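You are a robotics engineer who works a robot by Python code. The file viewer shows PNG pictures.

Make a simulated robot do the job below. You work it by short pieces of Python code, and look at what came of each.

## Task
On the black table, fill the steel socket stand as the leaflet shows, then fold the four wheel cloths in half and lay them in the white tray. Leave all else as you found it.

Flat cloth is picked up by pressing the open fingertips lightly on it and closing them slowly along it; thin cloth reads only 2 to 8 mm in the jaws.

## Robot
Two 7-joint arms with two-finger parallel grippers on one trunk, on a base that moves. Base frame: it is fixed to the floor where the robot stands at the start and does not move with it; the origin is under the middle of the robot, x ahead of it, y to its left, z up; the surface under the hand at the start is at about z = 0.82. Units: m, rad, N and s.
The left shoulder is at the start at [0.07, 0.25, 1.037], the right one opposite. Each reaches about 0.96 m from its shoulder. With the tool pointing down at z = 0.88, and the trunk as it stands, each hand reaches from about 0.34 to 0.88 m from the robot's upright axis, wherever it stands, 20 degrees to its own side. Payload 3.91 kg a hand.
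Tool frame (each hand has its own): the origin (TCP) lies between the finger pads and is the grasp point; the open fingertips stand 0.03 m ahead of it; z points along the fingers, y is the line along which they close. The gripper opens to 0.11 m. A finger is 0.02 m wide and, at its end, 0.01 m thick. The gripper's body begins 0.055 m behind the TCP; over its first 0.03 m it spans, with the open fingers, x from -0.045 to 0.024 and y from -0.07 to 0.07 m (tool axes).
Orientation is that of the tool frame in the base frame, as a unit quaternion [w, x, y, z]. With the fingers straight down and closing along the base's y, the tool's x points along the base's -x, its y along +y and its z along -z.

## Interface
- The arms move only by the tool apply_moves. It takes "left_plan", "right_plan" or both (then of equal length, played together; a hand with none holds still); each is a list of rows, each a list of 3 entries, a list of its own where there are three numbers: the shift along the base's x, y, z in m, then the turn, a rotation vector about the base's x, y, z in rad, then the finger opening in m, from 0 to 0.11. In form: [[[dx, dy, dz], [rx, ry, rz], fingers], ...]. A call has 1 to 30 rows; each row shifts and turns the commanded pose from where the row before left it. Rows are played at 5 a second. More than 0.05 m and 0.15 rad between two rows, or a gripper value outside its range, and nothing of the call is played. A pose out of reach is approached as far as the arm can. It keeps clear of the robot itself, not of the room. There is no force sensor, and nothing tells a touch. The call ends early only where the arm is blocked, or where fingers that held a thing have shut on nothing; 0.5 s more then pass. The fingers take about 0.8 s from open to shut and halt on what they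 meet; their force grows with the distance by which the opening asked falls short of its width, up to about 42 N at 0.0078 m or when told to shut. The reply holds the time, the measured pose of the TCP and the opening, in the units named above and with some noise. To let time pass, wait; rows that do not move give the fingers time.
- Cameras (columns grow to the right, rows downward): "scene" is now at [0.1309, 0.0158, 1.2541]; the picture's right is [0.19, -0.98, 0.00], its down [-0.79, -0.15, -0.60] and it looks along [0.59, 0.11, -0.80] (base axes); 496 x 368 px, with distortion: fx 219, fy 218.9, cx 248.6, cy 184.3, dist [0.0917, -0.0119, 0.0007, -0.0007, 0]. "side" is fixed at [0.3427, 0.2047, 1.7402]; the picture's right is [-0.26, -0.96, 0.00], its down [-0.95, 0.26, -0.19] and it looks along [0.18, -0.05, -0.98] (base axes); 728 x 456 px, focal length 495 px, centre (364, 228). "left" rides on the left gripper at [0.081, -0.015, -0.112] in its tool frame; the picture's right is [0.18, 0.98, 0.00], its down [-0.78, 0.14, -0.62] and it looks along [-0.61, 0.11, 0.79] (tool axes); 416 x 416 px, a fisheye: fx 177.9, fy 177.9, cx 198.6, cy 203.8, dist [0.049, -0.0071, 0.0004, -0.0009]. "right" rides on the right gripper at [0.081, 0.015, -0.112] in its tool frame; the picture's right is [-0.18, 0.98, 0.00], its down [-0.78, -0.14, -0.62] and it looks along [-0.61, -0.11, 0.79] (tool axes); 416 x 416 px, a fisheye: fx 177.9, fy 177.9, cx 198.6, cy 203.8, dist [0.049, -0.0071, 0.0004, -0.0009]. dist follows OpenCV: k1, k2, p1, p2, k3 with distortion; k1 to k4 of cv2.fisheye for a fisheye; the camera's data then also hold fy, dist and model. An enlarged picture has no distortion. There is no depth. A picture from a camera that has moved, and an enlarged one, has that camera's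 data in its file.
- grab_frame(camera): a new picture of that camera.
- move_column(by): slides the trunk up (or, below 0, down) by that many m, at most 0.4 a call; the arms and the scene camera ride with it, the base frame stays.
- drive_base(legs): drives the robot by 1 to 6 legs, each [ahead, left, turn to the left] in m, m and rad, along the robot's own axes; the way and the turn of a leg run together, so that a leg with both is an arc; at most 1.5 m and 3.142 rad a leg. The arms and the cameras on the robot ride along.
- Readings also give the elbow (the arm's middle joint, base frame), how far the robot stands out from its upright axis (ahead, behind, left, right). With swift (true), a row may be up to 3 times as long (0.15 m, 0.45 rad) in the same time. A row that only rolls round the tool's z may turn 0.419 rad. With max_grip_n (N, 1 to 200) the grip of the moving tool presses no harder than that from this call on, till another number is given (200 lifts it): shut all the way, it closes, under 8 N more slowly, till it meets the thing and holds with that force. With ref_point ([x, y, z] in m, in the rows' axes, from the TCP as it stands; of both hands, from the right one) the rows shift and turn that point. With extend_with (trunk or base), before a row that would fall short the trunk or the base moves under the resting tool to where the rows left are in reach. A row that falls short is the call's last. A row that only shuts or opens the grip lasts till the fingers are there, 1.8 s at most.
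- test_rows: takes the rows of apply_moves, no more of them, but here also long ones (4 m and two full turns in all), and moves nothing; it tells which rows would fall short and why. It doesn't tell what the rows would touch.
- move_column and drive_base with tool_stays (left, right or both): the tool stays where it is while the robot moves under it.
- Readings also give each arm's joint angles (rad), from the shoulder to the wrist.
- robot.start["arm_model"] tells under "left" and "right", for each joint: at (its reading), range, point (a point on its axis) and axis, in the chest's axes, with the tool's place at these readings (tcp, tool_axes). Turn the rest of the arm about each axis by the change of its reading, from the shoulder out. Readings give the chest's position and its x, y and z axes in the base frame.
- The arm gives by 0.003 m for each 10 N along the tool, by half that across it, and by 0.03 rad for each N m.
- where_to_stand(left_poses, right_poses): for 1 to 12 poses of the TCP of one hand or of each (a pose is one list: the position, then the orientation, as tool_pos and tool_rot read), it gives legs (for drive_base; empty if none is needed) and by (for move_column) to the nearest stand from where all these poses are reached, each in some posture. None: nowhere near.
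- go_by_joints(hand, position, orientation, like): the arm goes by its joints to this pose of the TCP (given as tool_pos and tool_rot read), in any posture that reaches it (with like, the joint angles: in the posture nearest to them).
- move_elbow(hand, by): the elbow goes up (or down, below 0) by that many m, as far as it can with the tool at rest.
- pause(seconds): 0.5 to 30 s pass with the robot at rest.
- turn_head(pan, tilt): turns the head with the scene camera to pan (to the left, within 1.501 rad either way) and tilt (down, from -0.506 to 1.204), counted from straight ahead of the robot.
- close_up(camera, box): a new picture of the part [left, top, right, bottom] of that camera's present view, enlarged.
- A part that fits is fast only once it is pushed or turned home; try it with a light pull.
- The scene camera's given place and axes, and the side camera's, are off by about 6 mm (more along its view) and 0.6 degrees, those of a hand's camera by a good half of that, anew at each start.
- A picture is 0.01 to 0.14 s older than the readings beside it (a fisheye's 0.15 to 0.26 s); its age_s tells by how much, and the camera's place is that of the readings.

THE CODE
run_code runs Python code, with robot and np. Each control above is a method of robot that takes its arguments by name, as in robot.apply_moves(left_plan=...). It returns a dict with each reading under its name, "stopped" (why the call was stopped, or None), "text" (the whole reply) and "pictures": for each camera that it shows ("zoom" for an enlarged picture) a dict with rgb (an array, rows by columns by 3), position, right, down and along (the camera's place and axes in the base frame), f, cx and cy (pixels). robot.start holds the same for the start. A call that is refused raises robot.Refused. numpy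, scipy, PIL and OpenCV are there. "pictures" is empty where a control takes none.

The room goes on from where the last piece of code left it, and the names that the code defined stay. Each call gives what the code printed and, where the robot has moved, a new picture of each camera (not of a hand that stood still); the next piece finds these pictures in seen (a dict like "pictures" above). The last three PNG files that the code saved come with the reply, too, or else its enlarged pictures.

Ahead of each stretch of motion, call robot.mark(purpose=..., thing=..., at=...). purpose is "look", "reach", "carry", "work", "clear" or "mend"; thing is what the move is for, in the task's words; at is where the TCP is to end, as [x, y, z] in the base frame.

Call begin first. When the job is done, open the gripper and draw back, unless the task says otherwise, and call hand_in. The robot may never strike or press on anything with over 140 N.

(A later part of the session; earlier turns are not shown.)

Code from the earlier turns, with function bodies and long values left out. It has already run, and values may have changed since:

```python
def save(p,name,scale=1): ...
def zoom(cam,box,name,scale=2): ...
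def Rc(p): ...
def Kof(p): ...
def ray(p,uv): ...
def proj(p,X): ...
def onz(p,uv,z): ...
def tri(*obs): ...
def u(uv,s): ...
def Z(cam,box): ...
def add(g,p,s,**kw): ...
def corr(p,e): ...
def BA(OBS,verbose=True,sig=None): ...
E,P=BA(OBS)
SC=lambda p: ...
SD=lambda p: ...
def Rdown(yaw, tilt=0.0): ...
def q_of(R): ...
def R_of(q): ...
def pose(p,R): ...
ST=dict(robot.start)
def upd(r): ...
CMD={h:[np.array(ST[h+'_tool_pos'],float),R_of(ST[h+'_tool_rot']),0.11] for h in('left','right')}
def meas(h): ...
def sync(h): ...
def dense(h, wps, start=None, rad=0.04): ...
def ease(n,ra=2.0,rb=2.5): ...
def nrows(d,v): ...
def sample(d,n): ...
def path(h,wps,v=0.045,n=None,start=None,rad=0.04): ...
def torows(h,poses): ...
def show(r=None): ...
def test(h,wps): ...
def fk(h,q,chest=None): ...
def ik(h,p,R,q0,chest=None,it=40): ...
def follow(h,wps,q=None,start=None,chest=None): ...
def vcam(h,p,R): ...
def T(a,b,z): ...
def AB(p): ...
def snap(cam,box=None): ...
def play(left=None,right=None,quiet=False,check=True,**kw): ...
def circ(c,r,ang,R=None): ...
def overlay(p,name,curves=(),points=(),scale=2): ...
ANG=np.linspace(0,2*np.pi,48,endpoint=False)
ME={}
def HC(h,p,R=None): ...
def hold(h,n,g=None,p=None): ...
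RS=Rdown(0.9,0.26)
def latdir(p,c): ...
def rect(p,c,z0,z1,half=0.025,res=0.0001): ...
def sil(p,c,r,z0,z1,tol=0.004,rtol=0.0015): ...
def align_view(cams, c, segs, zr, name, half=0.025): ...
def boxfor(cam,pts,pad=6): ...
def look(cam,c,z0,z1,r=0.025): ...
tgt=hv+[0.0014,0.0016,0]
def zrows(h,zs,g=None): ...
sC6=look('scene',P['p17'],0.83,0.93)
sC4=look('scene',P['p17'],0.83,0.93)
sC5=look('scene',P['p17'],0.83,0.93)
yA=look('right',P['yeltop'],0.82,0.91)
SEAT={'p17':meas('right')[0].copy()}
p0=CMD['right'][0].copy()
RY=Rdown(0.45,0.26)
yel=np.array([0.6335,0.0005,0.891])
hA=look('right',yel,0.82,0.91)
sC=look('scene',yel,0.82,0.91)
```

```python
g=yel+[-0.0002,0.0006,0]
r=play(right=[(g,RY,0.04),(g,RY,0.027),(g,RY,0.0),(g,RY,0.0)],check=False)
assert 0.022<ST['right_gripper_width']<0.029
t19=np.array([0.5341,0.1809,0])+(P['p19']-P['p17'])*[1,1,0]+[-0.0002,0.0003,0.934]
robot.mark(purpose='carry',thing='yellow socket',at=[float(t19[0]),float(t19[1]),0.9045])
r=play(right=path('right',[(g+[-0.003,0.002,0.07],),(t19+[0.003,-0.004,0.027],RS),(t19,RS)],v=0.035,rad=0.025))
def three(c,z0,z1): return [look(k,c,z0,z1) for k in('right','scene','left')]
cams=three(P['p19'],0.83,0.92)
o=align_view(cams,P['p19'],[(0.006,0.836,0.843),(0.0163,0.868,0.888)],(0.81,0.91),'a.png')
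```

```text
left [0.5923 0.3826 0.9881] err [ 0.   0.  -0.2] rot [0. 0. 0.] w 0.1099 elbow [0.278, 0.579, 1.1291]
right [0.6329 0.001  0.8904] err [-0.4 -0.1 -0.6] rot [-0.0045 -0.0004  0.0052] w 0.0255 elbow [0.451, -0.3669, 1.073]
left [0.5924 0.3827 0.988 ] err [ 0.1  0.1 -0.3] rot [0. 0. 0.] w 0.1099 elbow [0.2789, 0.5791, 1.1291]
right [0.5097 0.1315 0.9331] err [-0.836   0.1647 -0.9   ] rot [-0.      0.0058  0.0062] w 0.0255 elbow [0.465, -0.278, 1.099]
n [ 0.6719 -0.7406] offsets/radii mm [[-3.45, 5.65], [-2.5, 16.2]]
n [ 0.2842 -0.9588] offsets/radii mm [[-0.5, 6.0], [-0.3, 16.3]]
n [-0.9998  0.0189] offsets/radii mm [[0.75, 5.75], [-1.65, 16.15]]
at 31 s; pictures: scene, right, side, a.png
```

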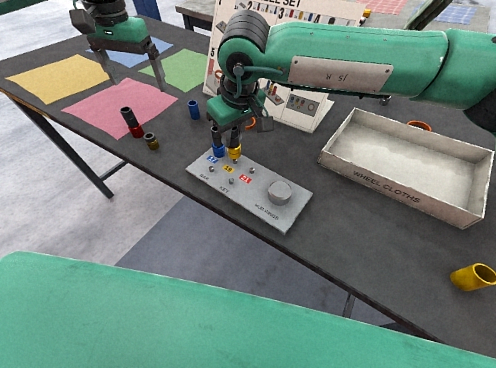

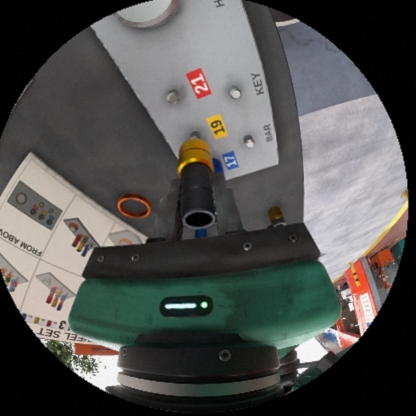

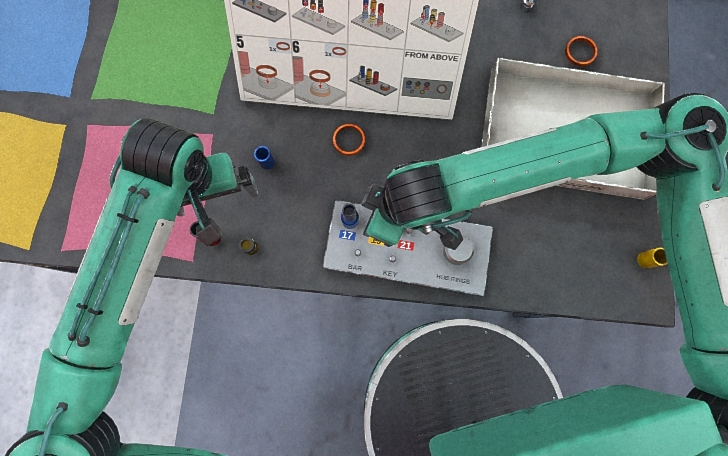

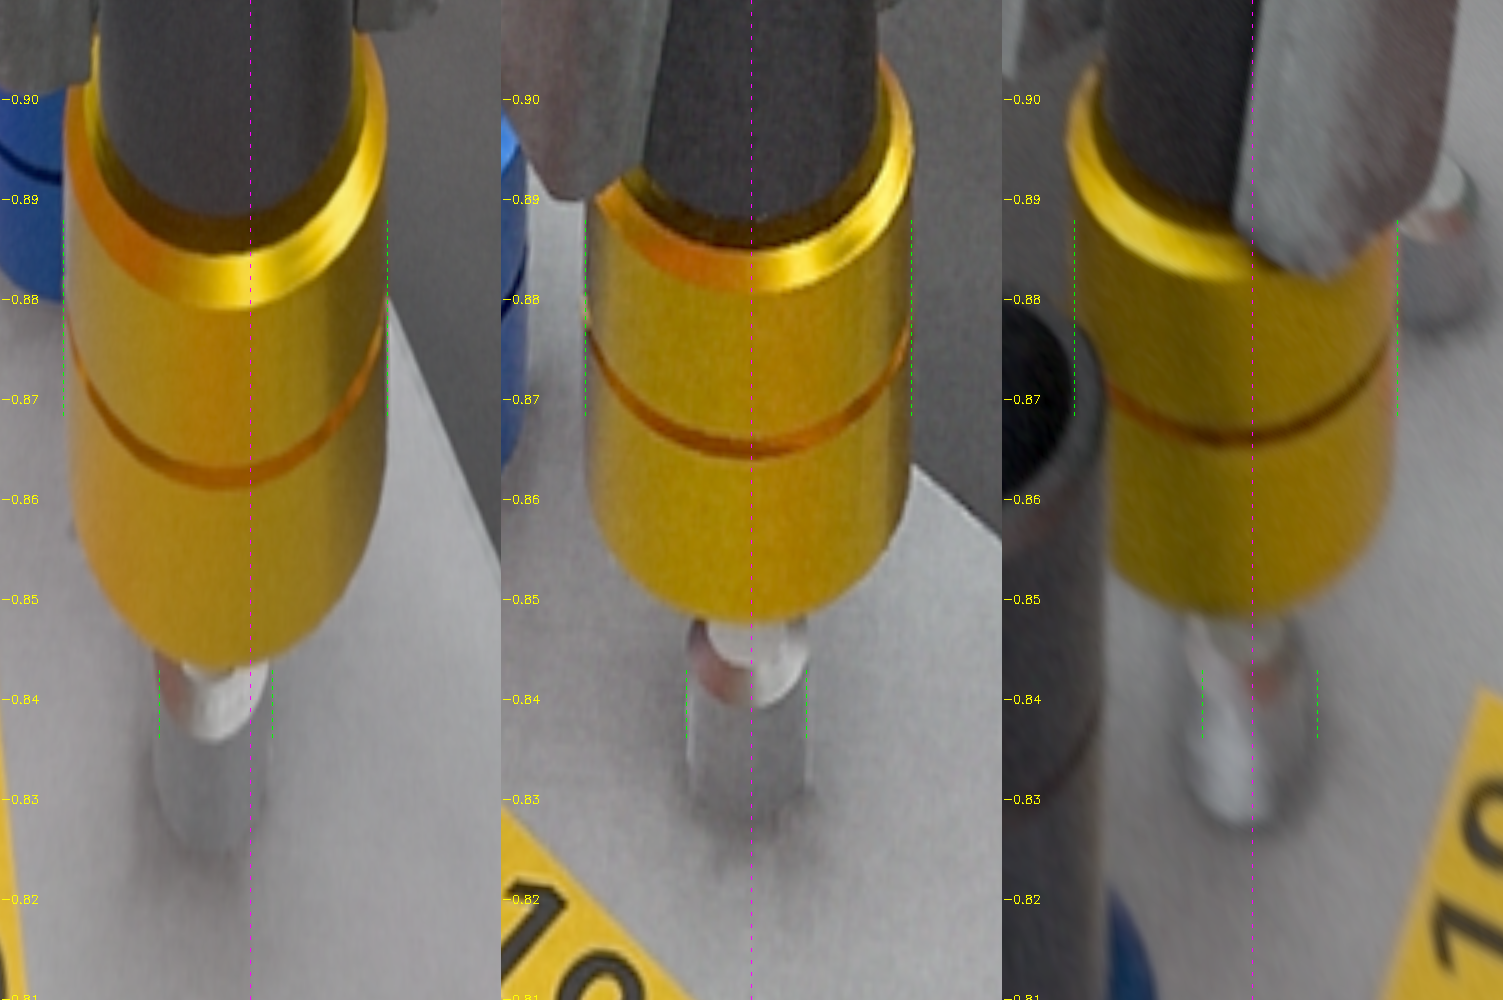

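```python
def insert(h,xy,zabove,zseat,press=0.007):
    R=CMD[h][1];g=CMD[h][2];z0=CMD[h][0][2]
    zs=[]
    z=z0
    first=[(np.array([xy[0],xy[1],z0-min(0.004,max(0,z0-zabove))]),R,g)]
    z=first[0][0][2]
    n=max(1,int(np.ceil((z-zabove)/0.008)));zs=list(np.linspace(z,zabove,n+1)[1:])
    n=max(1,int(np.ceil((zabove-zseat)/0.005)));zs+=list(np.linspace(zabove,zseat,n+1)[1:])
    return first+[(np.array([xy[0],xy[1],z]),R,g) for z in zs]
xy=CMD['right'][0][:2]+[-0.0014,0.0001]
r=play(right=insert('right',xy,0.920,0.905),check=False)
if abs(meas('right')[0][2]-0.905)<0.002:
    robot.mark(purpose='work',thing='yellow socket',at=[float(xy[0]),float(xy[1]),0.904])
    r=play(right=zrows('right',[0.901,0.897,0.897]),check=False)
cams=three(P['p19'],0.83,0.92)
o=align_view(cams,P['p19'],[(0.0163,0.84,0.86)],(0.81,0.89),'a.png')
```

```text
left [0.5924 0.3827 0.988 ] err [ 0.1  0.1 -0.3] rot [0. 0. 0.] w 0.1099 elbow [0.2789, 0.5791, 1.1291]
right [0.5089 0.1313 0.9043] err [-0.236  -0.1353 -0.7   ] rot [-0.0018  0.0049  0.006 ] w 0.0255 elbow [0.4671, -0.279, 1.0829]
left [0.5917 0.3828 0.9881] err [-0.6  0.2 -0.2] rot [-0.     0.     0.002] w 0.1099 elbow [0.2789, 0.5791, 1.1291]
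right [0.5088 0.1317 0.9042] err [-0.336   0.2647  7.2   ] rot [-0.0027  0.0022  0.0057] w 0.0255 elbow [0.4669, -0.2781, 1.0829]
n [ 0.6658 -0.7461] offsets/radii mm [[-3.1, 16.2]]
n [ 0.2841 -0.9588] offsets/radii mm [[-0.75, 16.35]]
n [-0.9999  0.0155] offsets/radii mm [[-0.35, 15.05]]
at 33 s; pictures: scene, right, side, a.png
```

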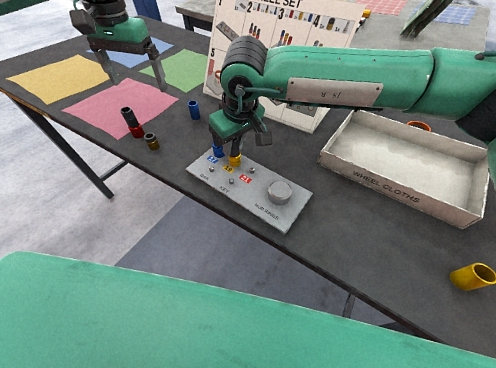

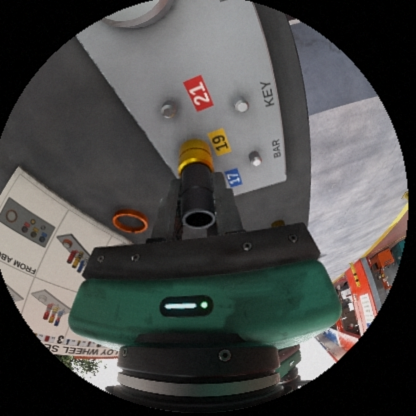

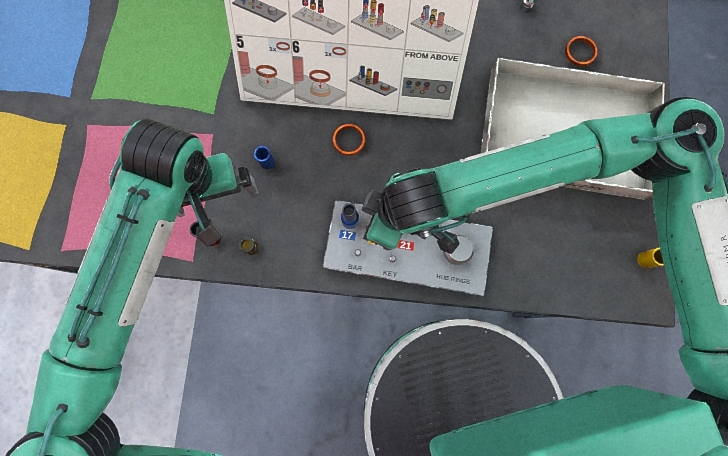

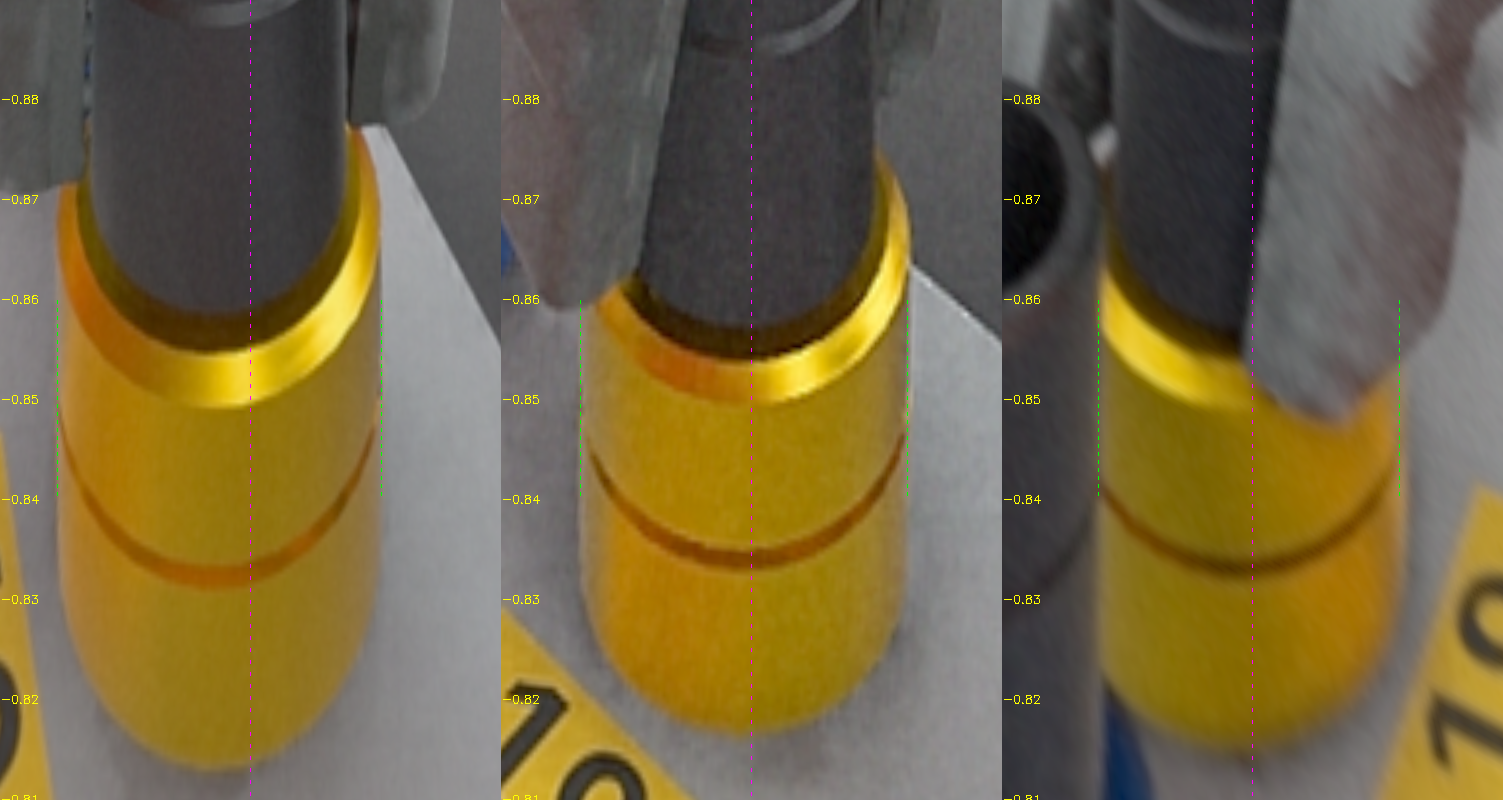

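```python
SEAT['p19']=meas('right')[0].copy()
r=play(right=zrows('right',[0.902,0.905,0.9065]),check=False)
s2=look('scene',P['p19'],0.83,0.92)
o=align_view([cams[1],s2],P['p19'],[(0.0163,0.84,0.86)],(0.81,0.89),'a.png')
```

```text
left [0.5925 0.3828 0.9881] err [ 0.2  0.2 -0.2] rot [0. 0. 0.] w 0.1099 elbow [0.2789, 0.5791, 1.1291]
right [0.5084 0.1312 0.9057] err [-0.736  -0.2353 -0.8   ] rot [-0.0027  0.0067  0.0061] w 0.0255 elbow [0.4669, -0.2789, 1.084]
n [ 0.2841 -0.9588] offsets/radii mm [[-0.75, 16.35]]
n [ 0.2844 -0.9587] offsets/radii mm [[-0.5, 16.5]]
at 34 s; pictures: scene, side, a.png
```

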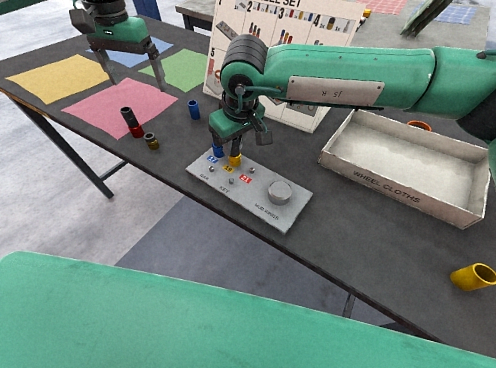

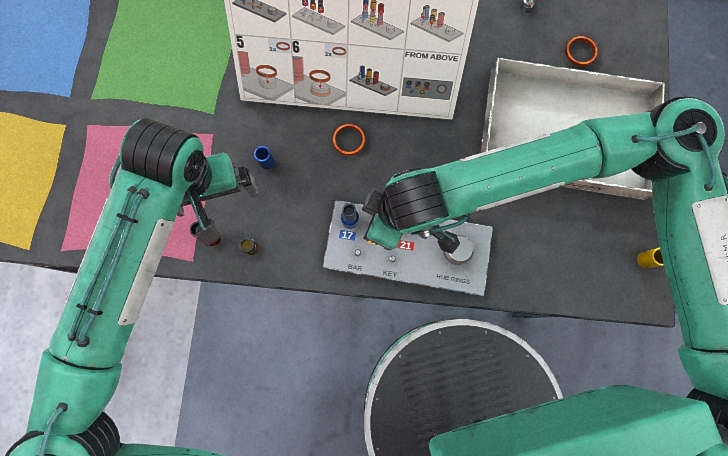

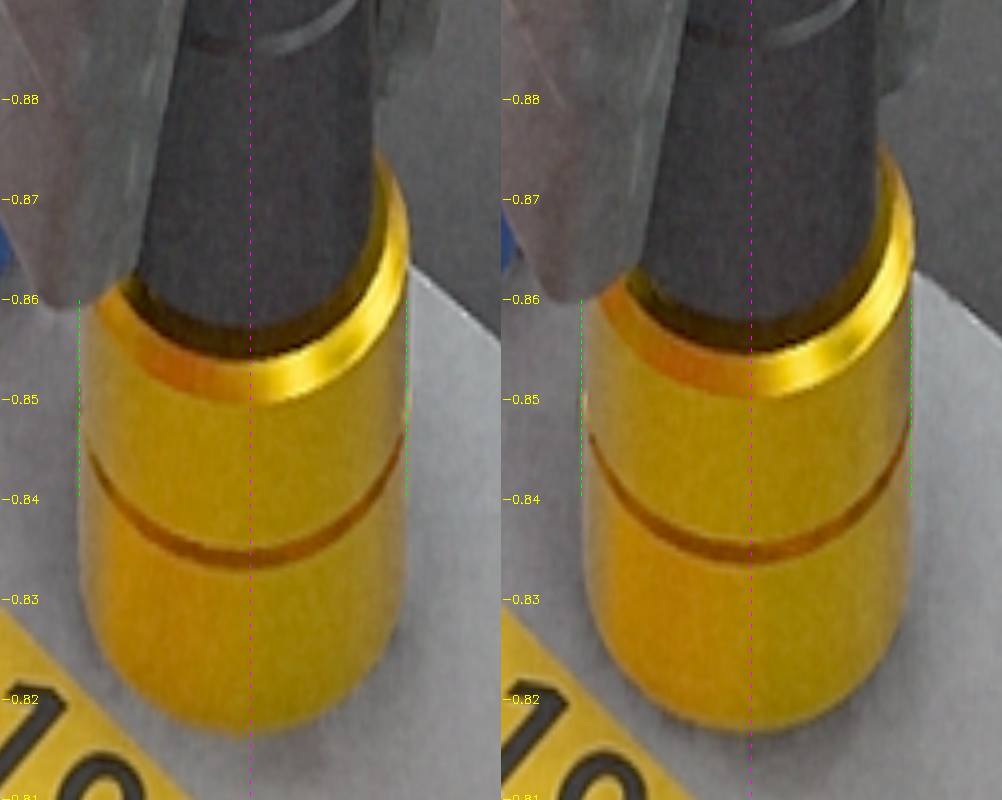

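```python
r=play(right=zrows('right',[0.903,0.9025]),check=False)
robot.mark(purpose='clear',thing='yellow socket',at=[0.508,0.128,0.97])
r=play(right=zrows('right',[0.904,0.904],g=0.06),check=False,quiet=True)
p0=CMD['right'][0].copy()
ys=np.array([0.3187,-0.3326,0.864])
for yaw,tl in((0,0),(-0.5,0),(0.5,0),(0,-0.2),(-0.5,-0.2),(0.6,0.26),(0.9,0.26),(-1.0,0)):
    Rr=Rdown(yaw,tl);print(yaw,tl,end=' ')
    test('right',[((p0[0],p0[1],0.98),),(ys+[0.02,0.02,0.1],Rr),(ys,),(ys+[0.02,0.02,0.14],),((0.509,0.131,1.0),Rdown(1.0,tl)),((0.509,0.131,0.91),)])
```

```text
left [0.5921 0.383  0.9881] err [-0.2  0.4 -0.2] rot [-0.     0.     0.002] w 0.1099 elbow [0.2789, 0.5791, 1.1291]
right [0.5086 0.1318 0.9042] err [-0.536   0.3647  1.7   ] rot [-0.0009  0.0031  0.0059] w 0.0255 elbow [0.4669, -0.2789, 1.0829]
0 0 right right hand would fall short: row 3, 4 (row 3: joint 4 at its end (1 is at the shoulder); short by 0.054 m and 0.0 rad; another posture of the arm reaches the last pose; with extend_with the robot looks for a place from which the rows are in reach)
-0.5 0 right right hand would fall short: row 3, 4 (row 3: joint 4 at its end (1 is at the shoulder); short by 0.055 m and 0.0 rad; another posture of the arm reaches the last pose; with extend_with the robot looks for a place from which the rows are in reach)
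0.5 0 right right hand would fall short: row 3, 4 (row 3: joint 4 at its end (1 is at the shoulder); short by 0.054 m and 0.0 rad; another posture of the arm reaches the last pose; with extend_with the robot looks for a place from which the rows are in reach)
0 -0.2 right every row is in reach
-0.5 -0.2 right every row is in reach
0.6 0.26 right right hand would fall short: row 2, 3, 4 (row 2: joint 4 at its end (1 is at the shoulder); short by 0.06 m and 0.035 rad; another posture of the arm reaches the last pose; with extend_with the robot looks for a place from which the rows are in reach)
0.9 0.26 right right hand would fall short: row 3, 4 (row 3: joint 4, 7 at its end (1 is at the shoulder); short by 0.1 m and 0.0 rad; another posture of the arm reaches the last pose; with extend_with the robot looks for a place from which the rows are in reach)
-1.0 0 right right hand would fall short: row 3, 4 (row 3: joint 4 at its end (1 is at the shoulder); short by 0.055 m and 0.0 rad; another posture of the arm reaches the last pose; with extend_with the robot looks for a place from which the rows are in reach)
at 36 s; pictures: scene, right, side
```

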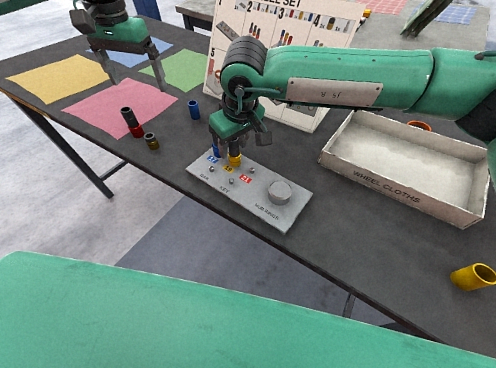

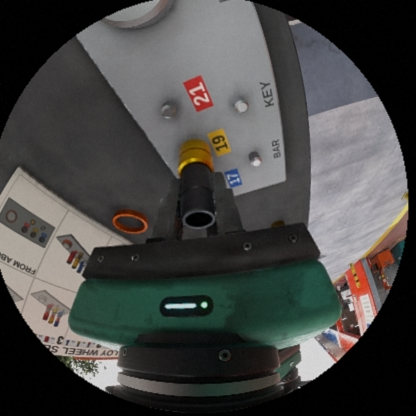

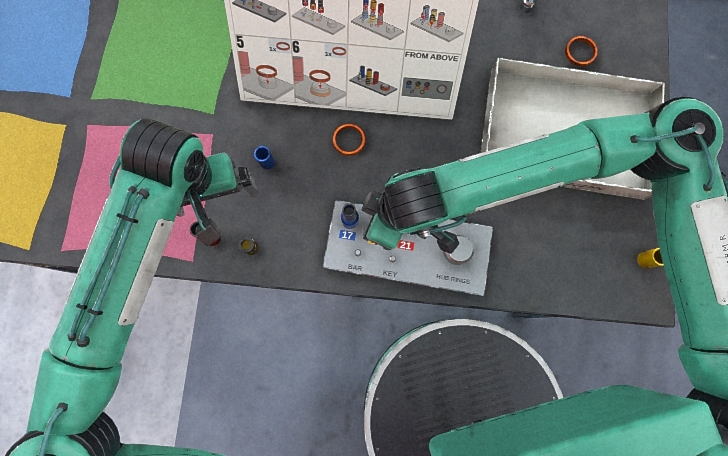

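```python
RYS=Rdown(-0.1,-0.22)
ys=np.array([0.3205,-0.3315,0.863])
robot.mark(purpose='reach',thing='yellow sleeve',at=list(ys))
r=play(right=path('right',[((p0[0],p0[1]-0.002,0.985),),(ys+[0.03,0.03,0.10],RYS,0.068),(ys+[0.003,0,0.05],),(ys,)],rad=0.03))
print(ST['right_joint angles'])
hA=look('right',ys,0.82,0.875);sC=look('scene',ys,0.82,0.875)
o=align_view([hA,sC],ys,[(0.0158,0.83,0.86)],(0.77,0.91),'a.png',half=0.045)
```

```text
left [0.5924 0.3818 0.9886] err [ 0.1 -0.8  0.3] rot [0. 0. 0.] w 0.1099 elbow [0.2791, 0.5789, 1.128]
right [ 0.3199 -0.332   0.8623] err [-0.6 -0.5 -0.7] rot [0.0034 0.0005 0.003 ] w 0.0685 elbow [0.149, -0.6431, 1.041]
[1.632, 1.421, -1.588, 2.445, -1.332, 1.682, -2.007]
n [-0.3729 -0.9279] offsets/radii mm [[1.35, 17.05]]
n [-0.8726 -0.4885] offsets/radii mm [[2.15, 15.85]]
at 40 s; pictures: scene, right, side, a.png
```

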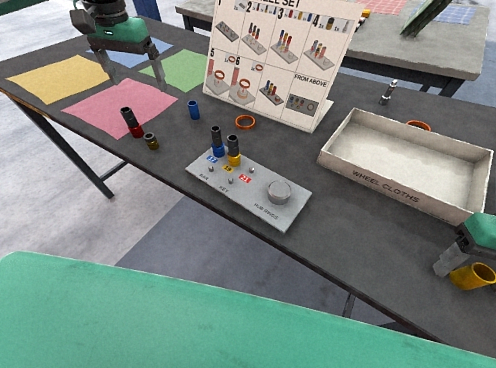

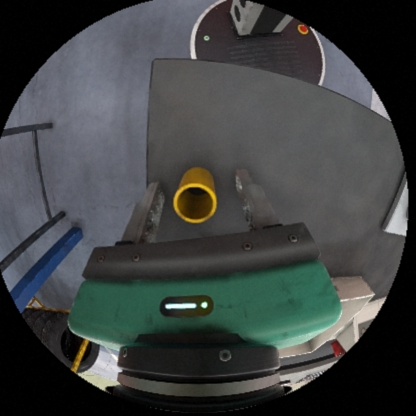

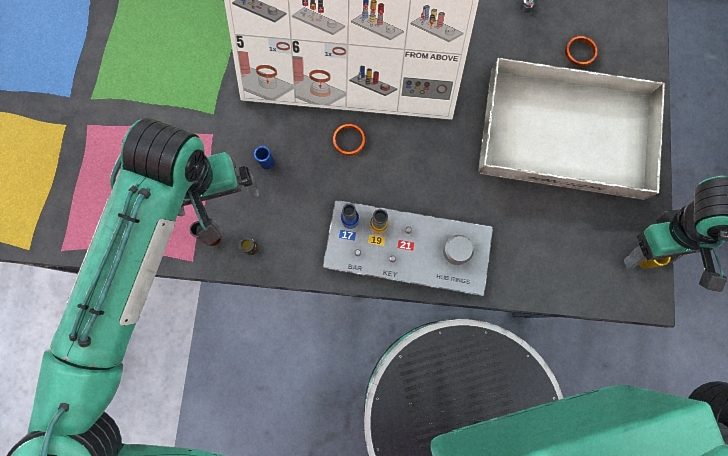

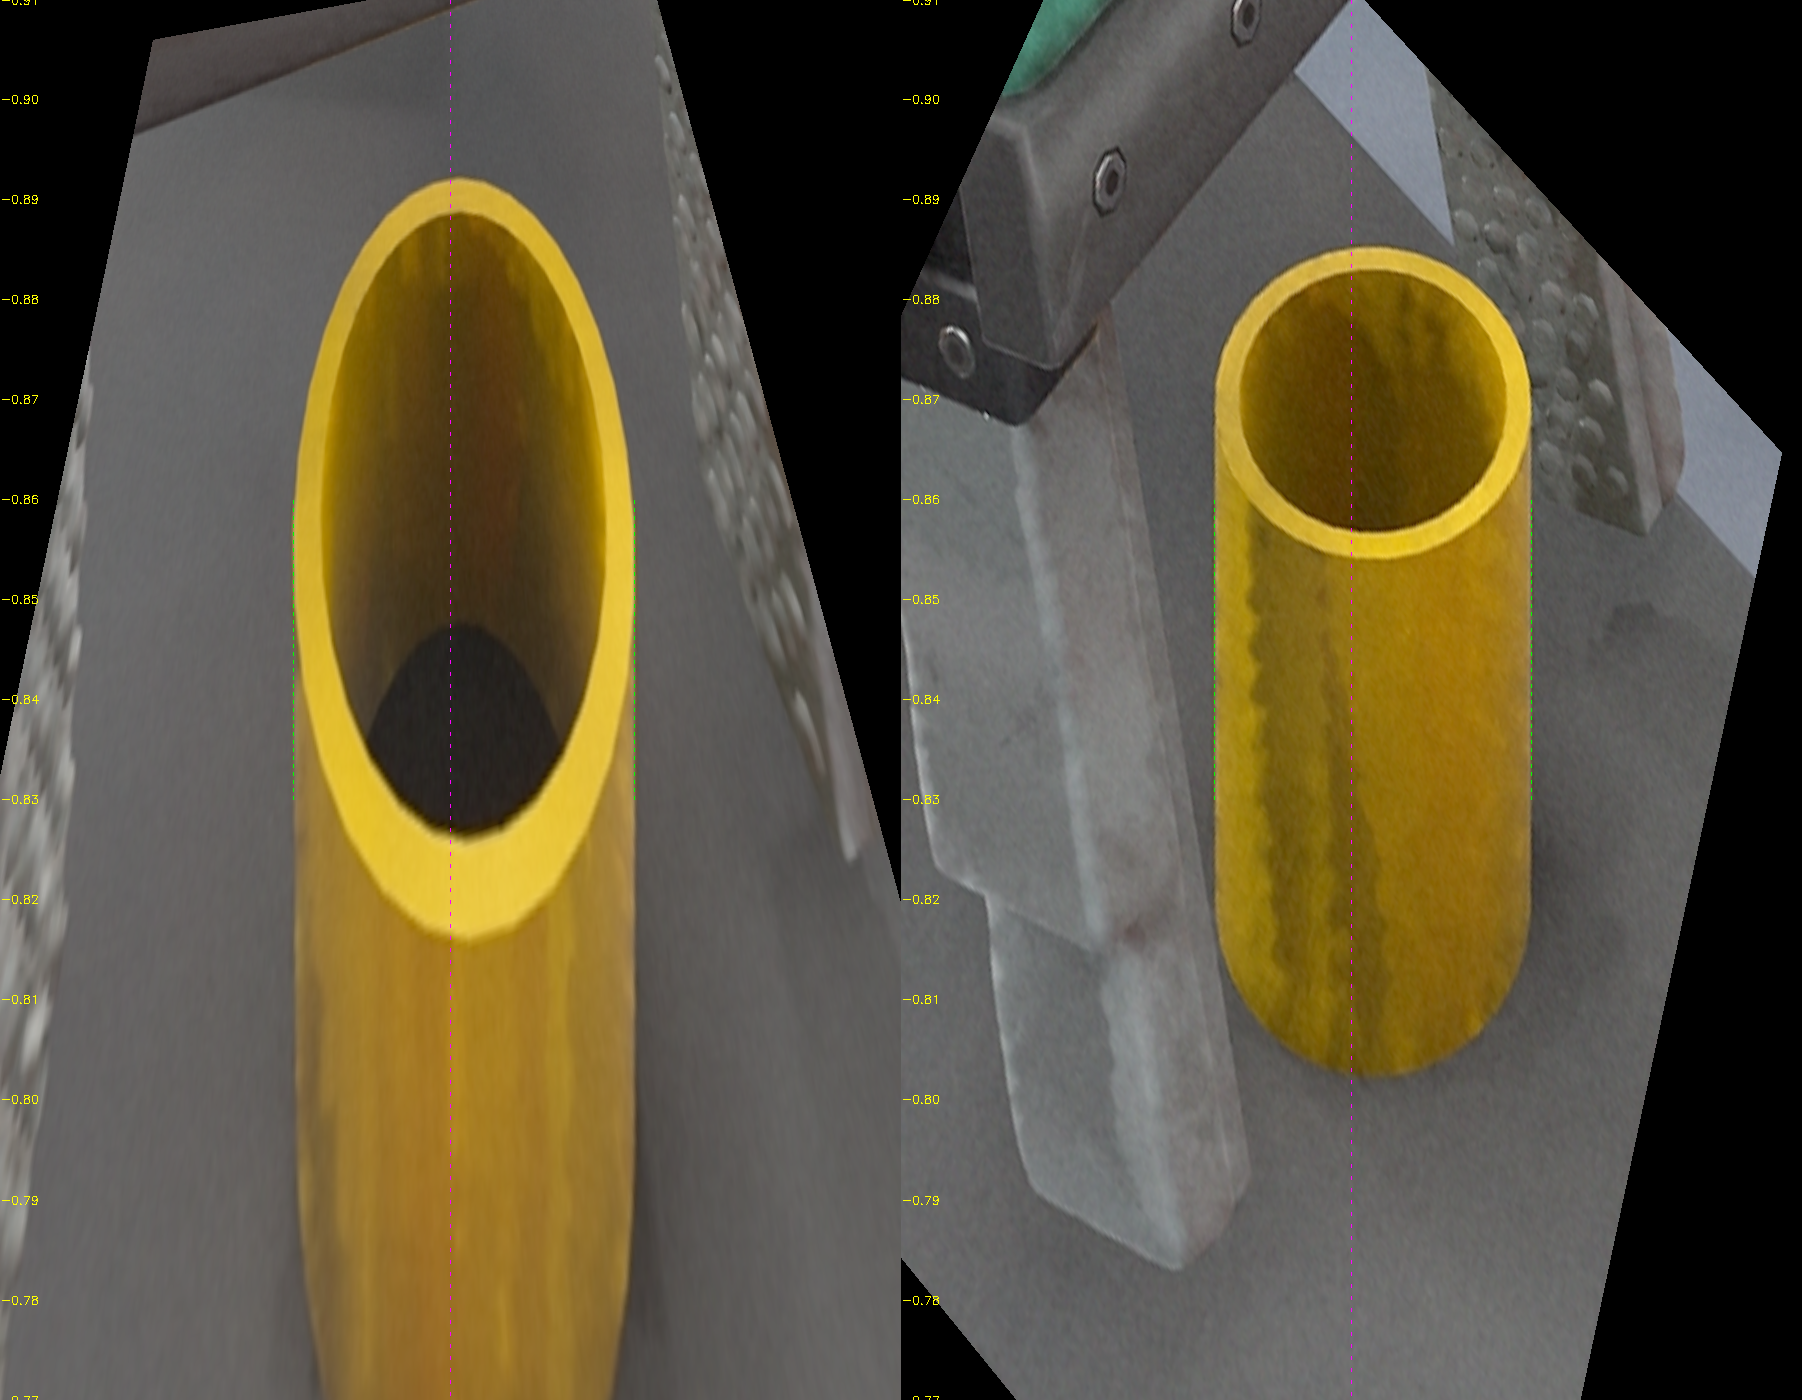

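```python
RR=Rdown(-0.7,0.2)
red=np.array([0.5695,0.4378,0.891])
robot.mark(purpose='reach',thing='red socket',at=list(red))
r=play(left=path('left',[(red+[-0.003,0.002,0.065],RR,0.062),(red,)],v=0.04,rad=0.02))
print(ST['left_joint angles'])
hA=look('left',red,0.82,0.91);sC=look('scene',red,0.82,0.91)
o=align_view([hA,sC],red,[(0.0168,0.825,0.845),(0.0138,0.865,0.895)],(0.79,0.92),'a.png',half=0.04)
```

```text
left [0.5691 0.4373 0.8916] err [-0.4 -0.5  0.6] rot [-0.0011  0.0021  0.0022] w 0.0628 elbow [0.205, 0.626, 1.069]
right [ 0.32   -0.3312  0.863 ] err [-0.5  0.3  0. ] rot [0.0034 0.0005 0.003 ] w 0.0685 elbow [0.1501, -0.642, 1.0419]
[1.829, 1.265, -1.775, 1.785, 1.691, -1.398, -0.187]
n [-0.4998 -0.8662] offsets/radii mm [[-0.25, 16.55], [-0.45, 14.25]]
n [ 0.691  -0.7229] offsets/radii mm [[2.4, 16.3], [2.4, 14.0]]
at 43 s; pictures: scene, left, side, a.png
```

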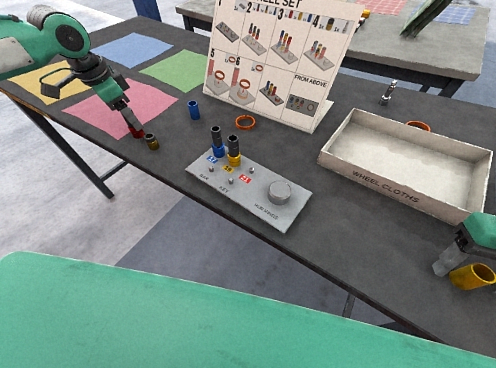

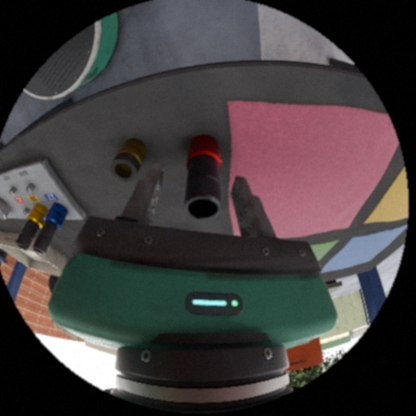

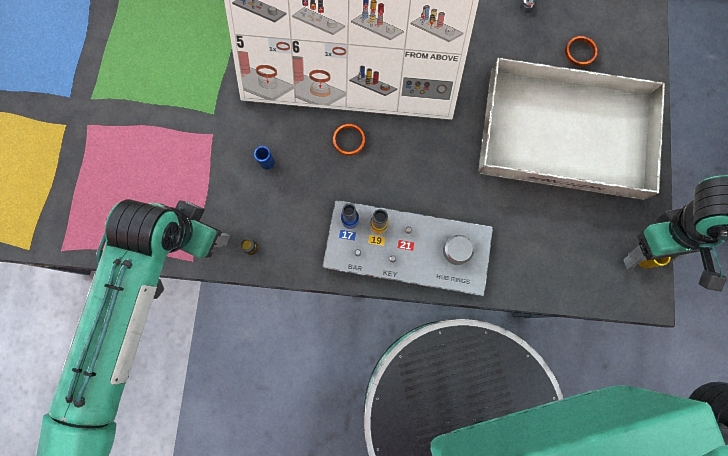

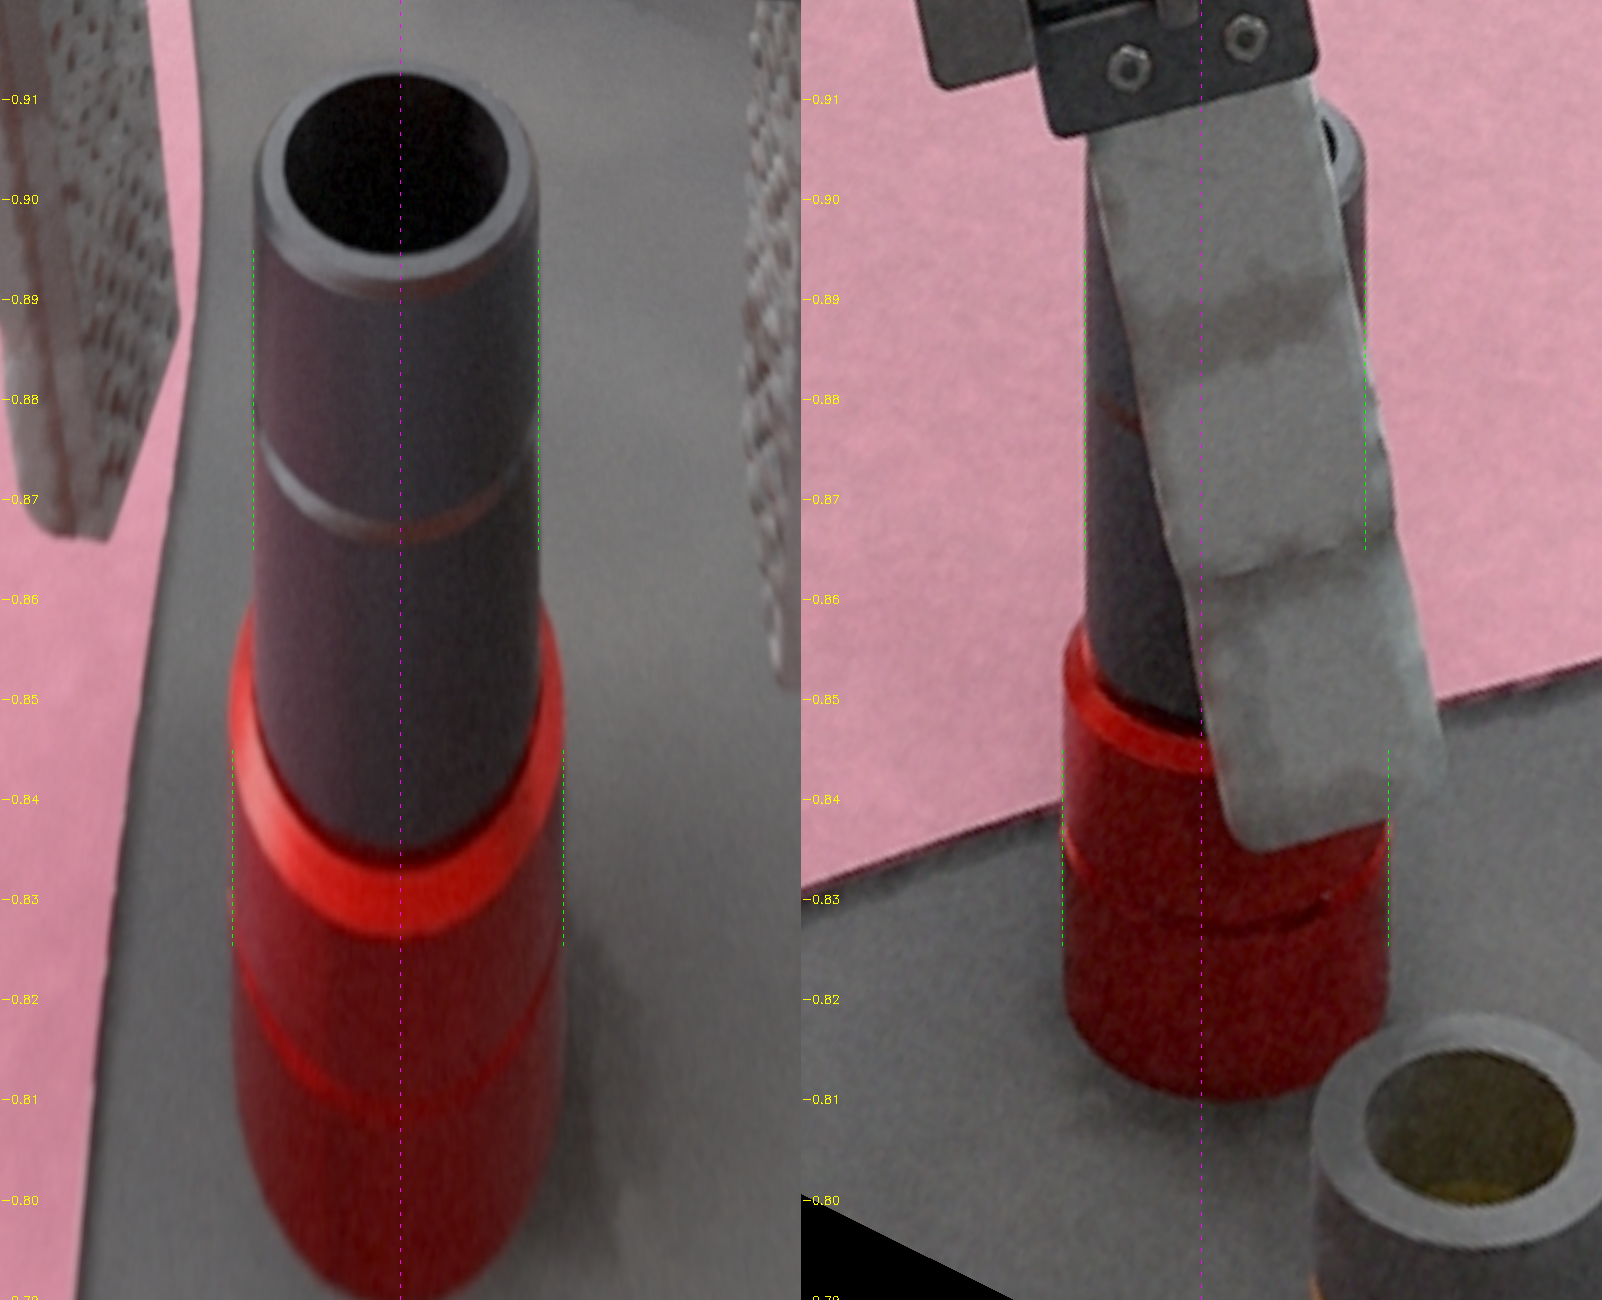

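```python
zL=HC('left',Z('left',[140,125,270,255]));p,R=meas('left');w=ST['left_gripper_width']
overlay(zL,'a.png',[[p+R.apply([x,s*w/2,z]) for z in np.linspace(-0.02,0.03,30)] for s in(1,-1) for x in(0.01,-0.01)]+[circ((0.5707,0.4372,0.9045),0.014,ANG)])
print(R.inv().apply(np.array([0.5707,0.4372,0.891])-p))
```

```text
[-0.0011  0.001   0.0008]
at 43 s; pictures: a.png
```

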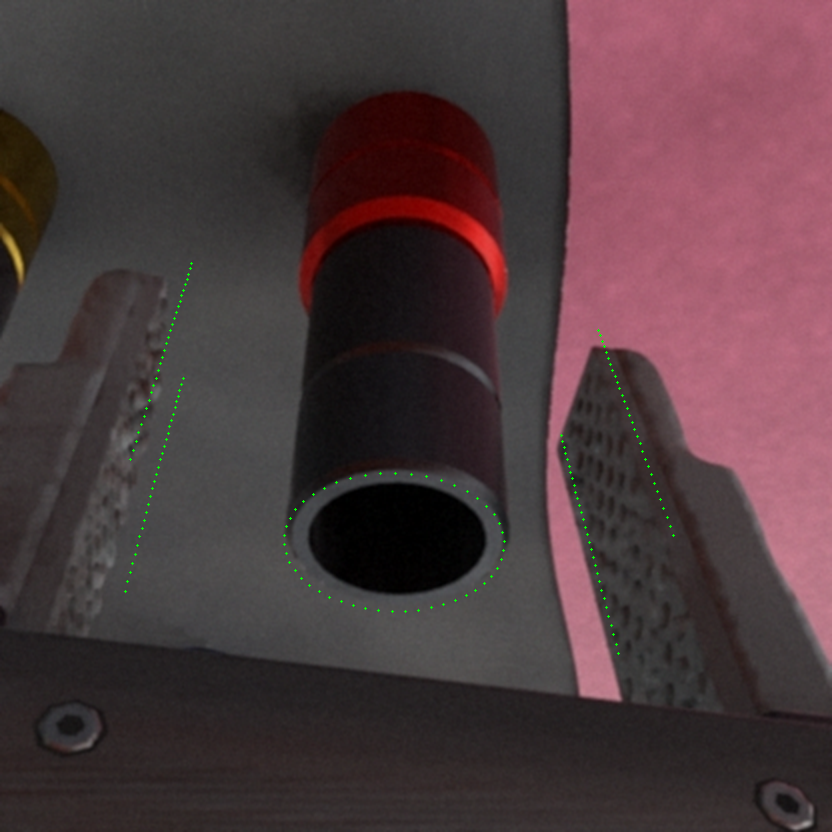

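```python
ME['left'][1]+=0.002;ME['right'][1]-=0.0009
g=red+RR.apply([0,0.003,0])
r=play(left=[(g,RR,0.045),(g,RR,0.03),(g,RR,0.0),(g,RR,0.0)],check=False)
assert 0.025<ST['left_gripper_width']<0.031
RL=Rdown(-1.3,0.2)
t21=np.array([P['p21'][0]-0.001,P['p21'][1]+0.002,0.936])
robot.mark(purpose='carry',thing='red socket',at=[float(t21[0]),float(t21[1]),0.9045])
r=play(left=path('left',[(g+[-0.002,-0.002,0.10],),((0.455,0.20,1.005),Rdown(-1.1,0.2)),(t21+[-0.004,0.0,0.06],RL),(t21,RL)],rad=0.035))
print(ST['left_joint angles'])
cams=[look(k,P['p21'],0.83,0.92) for k in('left','scene')]
o=align_view(cams,P['p21'],[(0.006,0.836,0.843),(0.0163,0.870,0.890)],(0.80,0.91),'a.png')
```

```text
left [0.571  0.4393 0.8919] err [-0.4327 -0.7945  0.9   ] rot [ 0.0001 -0.0004  0.0025] w 0.0276 elbow [0.2061, 0.625, 1.069]
right [ 0.3201 -0.3312  0.8629] err [-0.4  0.3 -0.1] rot [0.0034 0.0005 0.003 ] w 0.0685 elbow [0.1501, -0.642, 1.0419]
left [0.4841 0.0813 0.9368] err [-0.8162 -0.8522  0.8   ] rot [ 0.0016 -0.0025  0.0004] w 0.0276 elbow [0.383, 0.4782, 1.1389]
right [ 0.3202 -0.332   0.8627] err [-0.3 -0.5 -0.3] rot [0.0054 0.0004 0.0028] w 0.0685 elbow [0.1501, -0.642, 1.0419]
[1.894, 0.656, -1.695, 2.063, 1.808, -1.319, 0.089]
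n [-0.9065 -0.4223] offsets/radii mm [[-2.75, 7.45], [1.45, 17.05]]
n [ 0.1833 -0.9831] offsets/radii mm [[-0.1, 6.0], [-2.2, 16.3]]
at 48 s; pictures: scene, left, side, a.png
```

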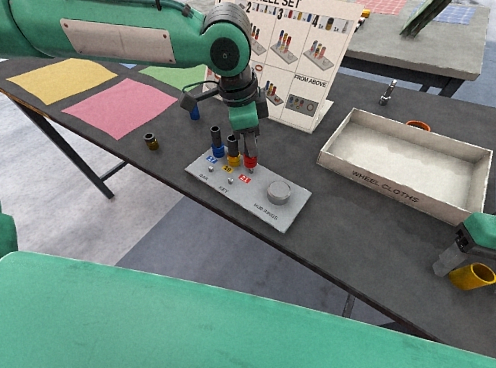

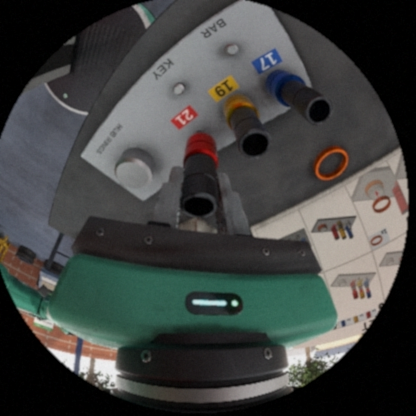

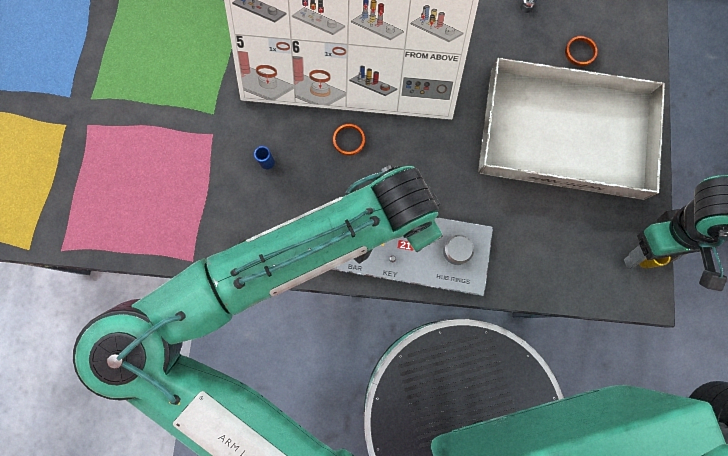

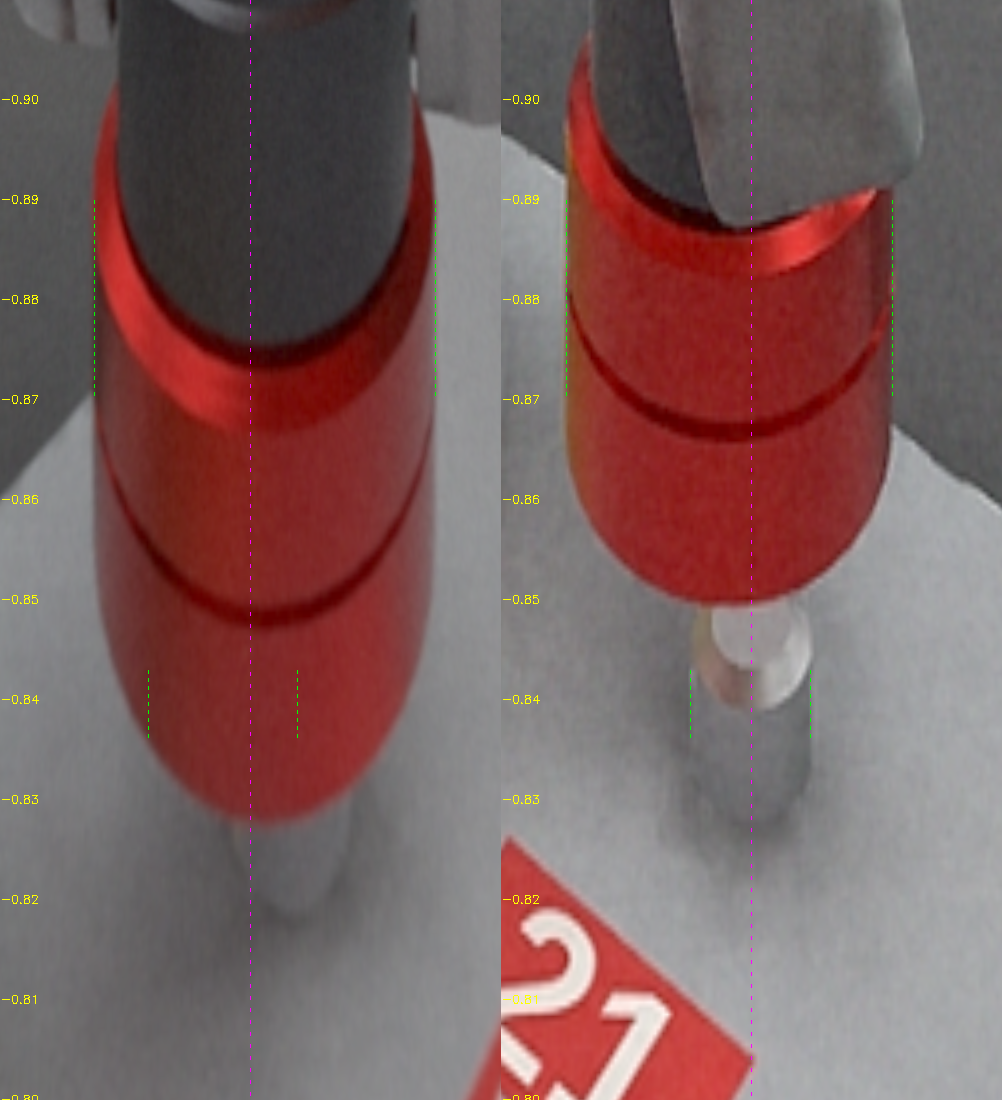

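```python
xy=CMD['left'][0][:2]+[-0.0019,-0.0028]
r=play(left=insert('left',xy,0.920,0.906),check=False)
if abs(meas('left')[0][2]-0.906)<0.002:
    robot.mark(purpose='work',thing='red socket',at=[float(xy[0]),float(xy[1]),0.905])
    r=play(left=zrows('left',[0.902,0.898,0.898,0.9035]),check=False)
cams=[look(k,P['p21'],0.83,0.92) for k in('left','scene')]
o=align_view(cams,P['p21'],[(0.0163,0.84,0.86)],(0.78,0.89),'a.png')
```

```text
left [0.4821 0.0785 0.9074] err [-0.9162 -0.8522  1.4   ] rot [ 0.0016 -0.0025  0.0004] w 0.0276 elbow [0.389, 0.4761, 1.125]
right [ 0.3202 -0.332   0.8627] err [-0.3 -0.5 -0.3] rot [0.0056 0.0004 0.0048] w 0.0685 elbow [0.1501, -0.642, 1.0419]
left [0.4822 0.0788 0.906 ] err [-0.8162 -0.5522  2.5   ] rot [-0.0032  0.0011 -0.0001] w 0.0276 elbow [0.3889, 0.477, 1.1219]
right [ 0.3204 -0.3321  0.8623] err [-0.1 -0.6 -0.7] rot [0.0056 0.0004 0.0048] w 0.0685 elbow [0.1499, -0.6421, 1.041]
n [-0.8956 -0.445 ] offsets/radii mm [[4.0, 16.1]]
n [ 0.1836 -0.983 ] offsets/radii mm [[0.35, 16.15]]
at 51 s; pictures: scene, left, side, a.png
```

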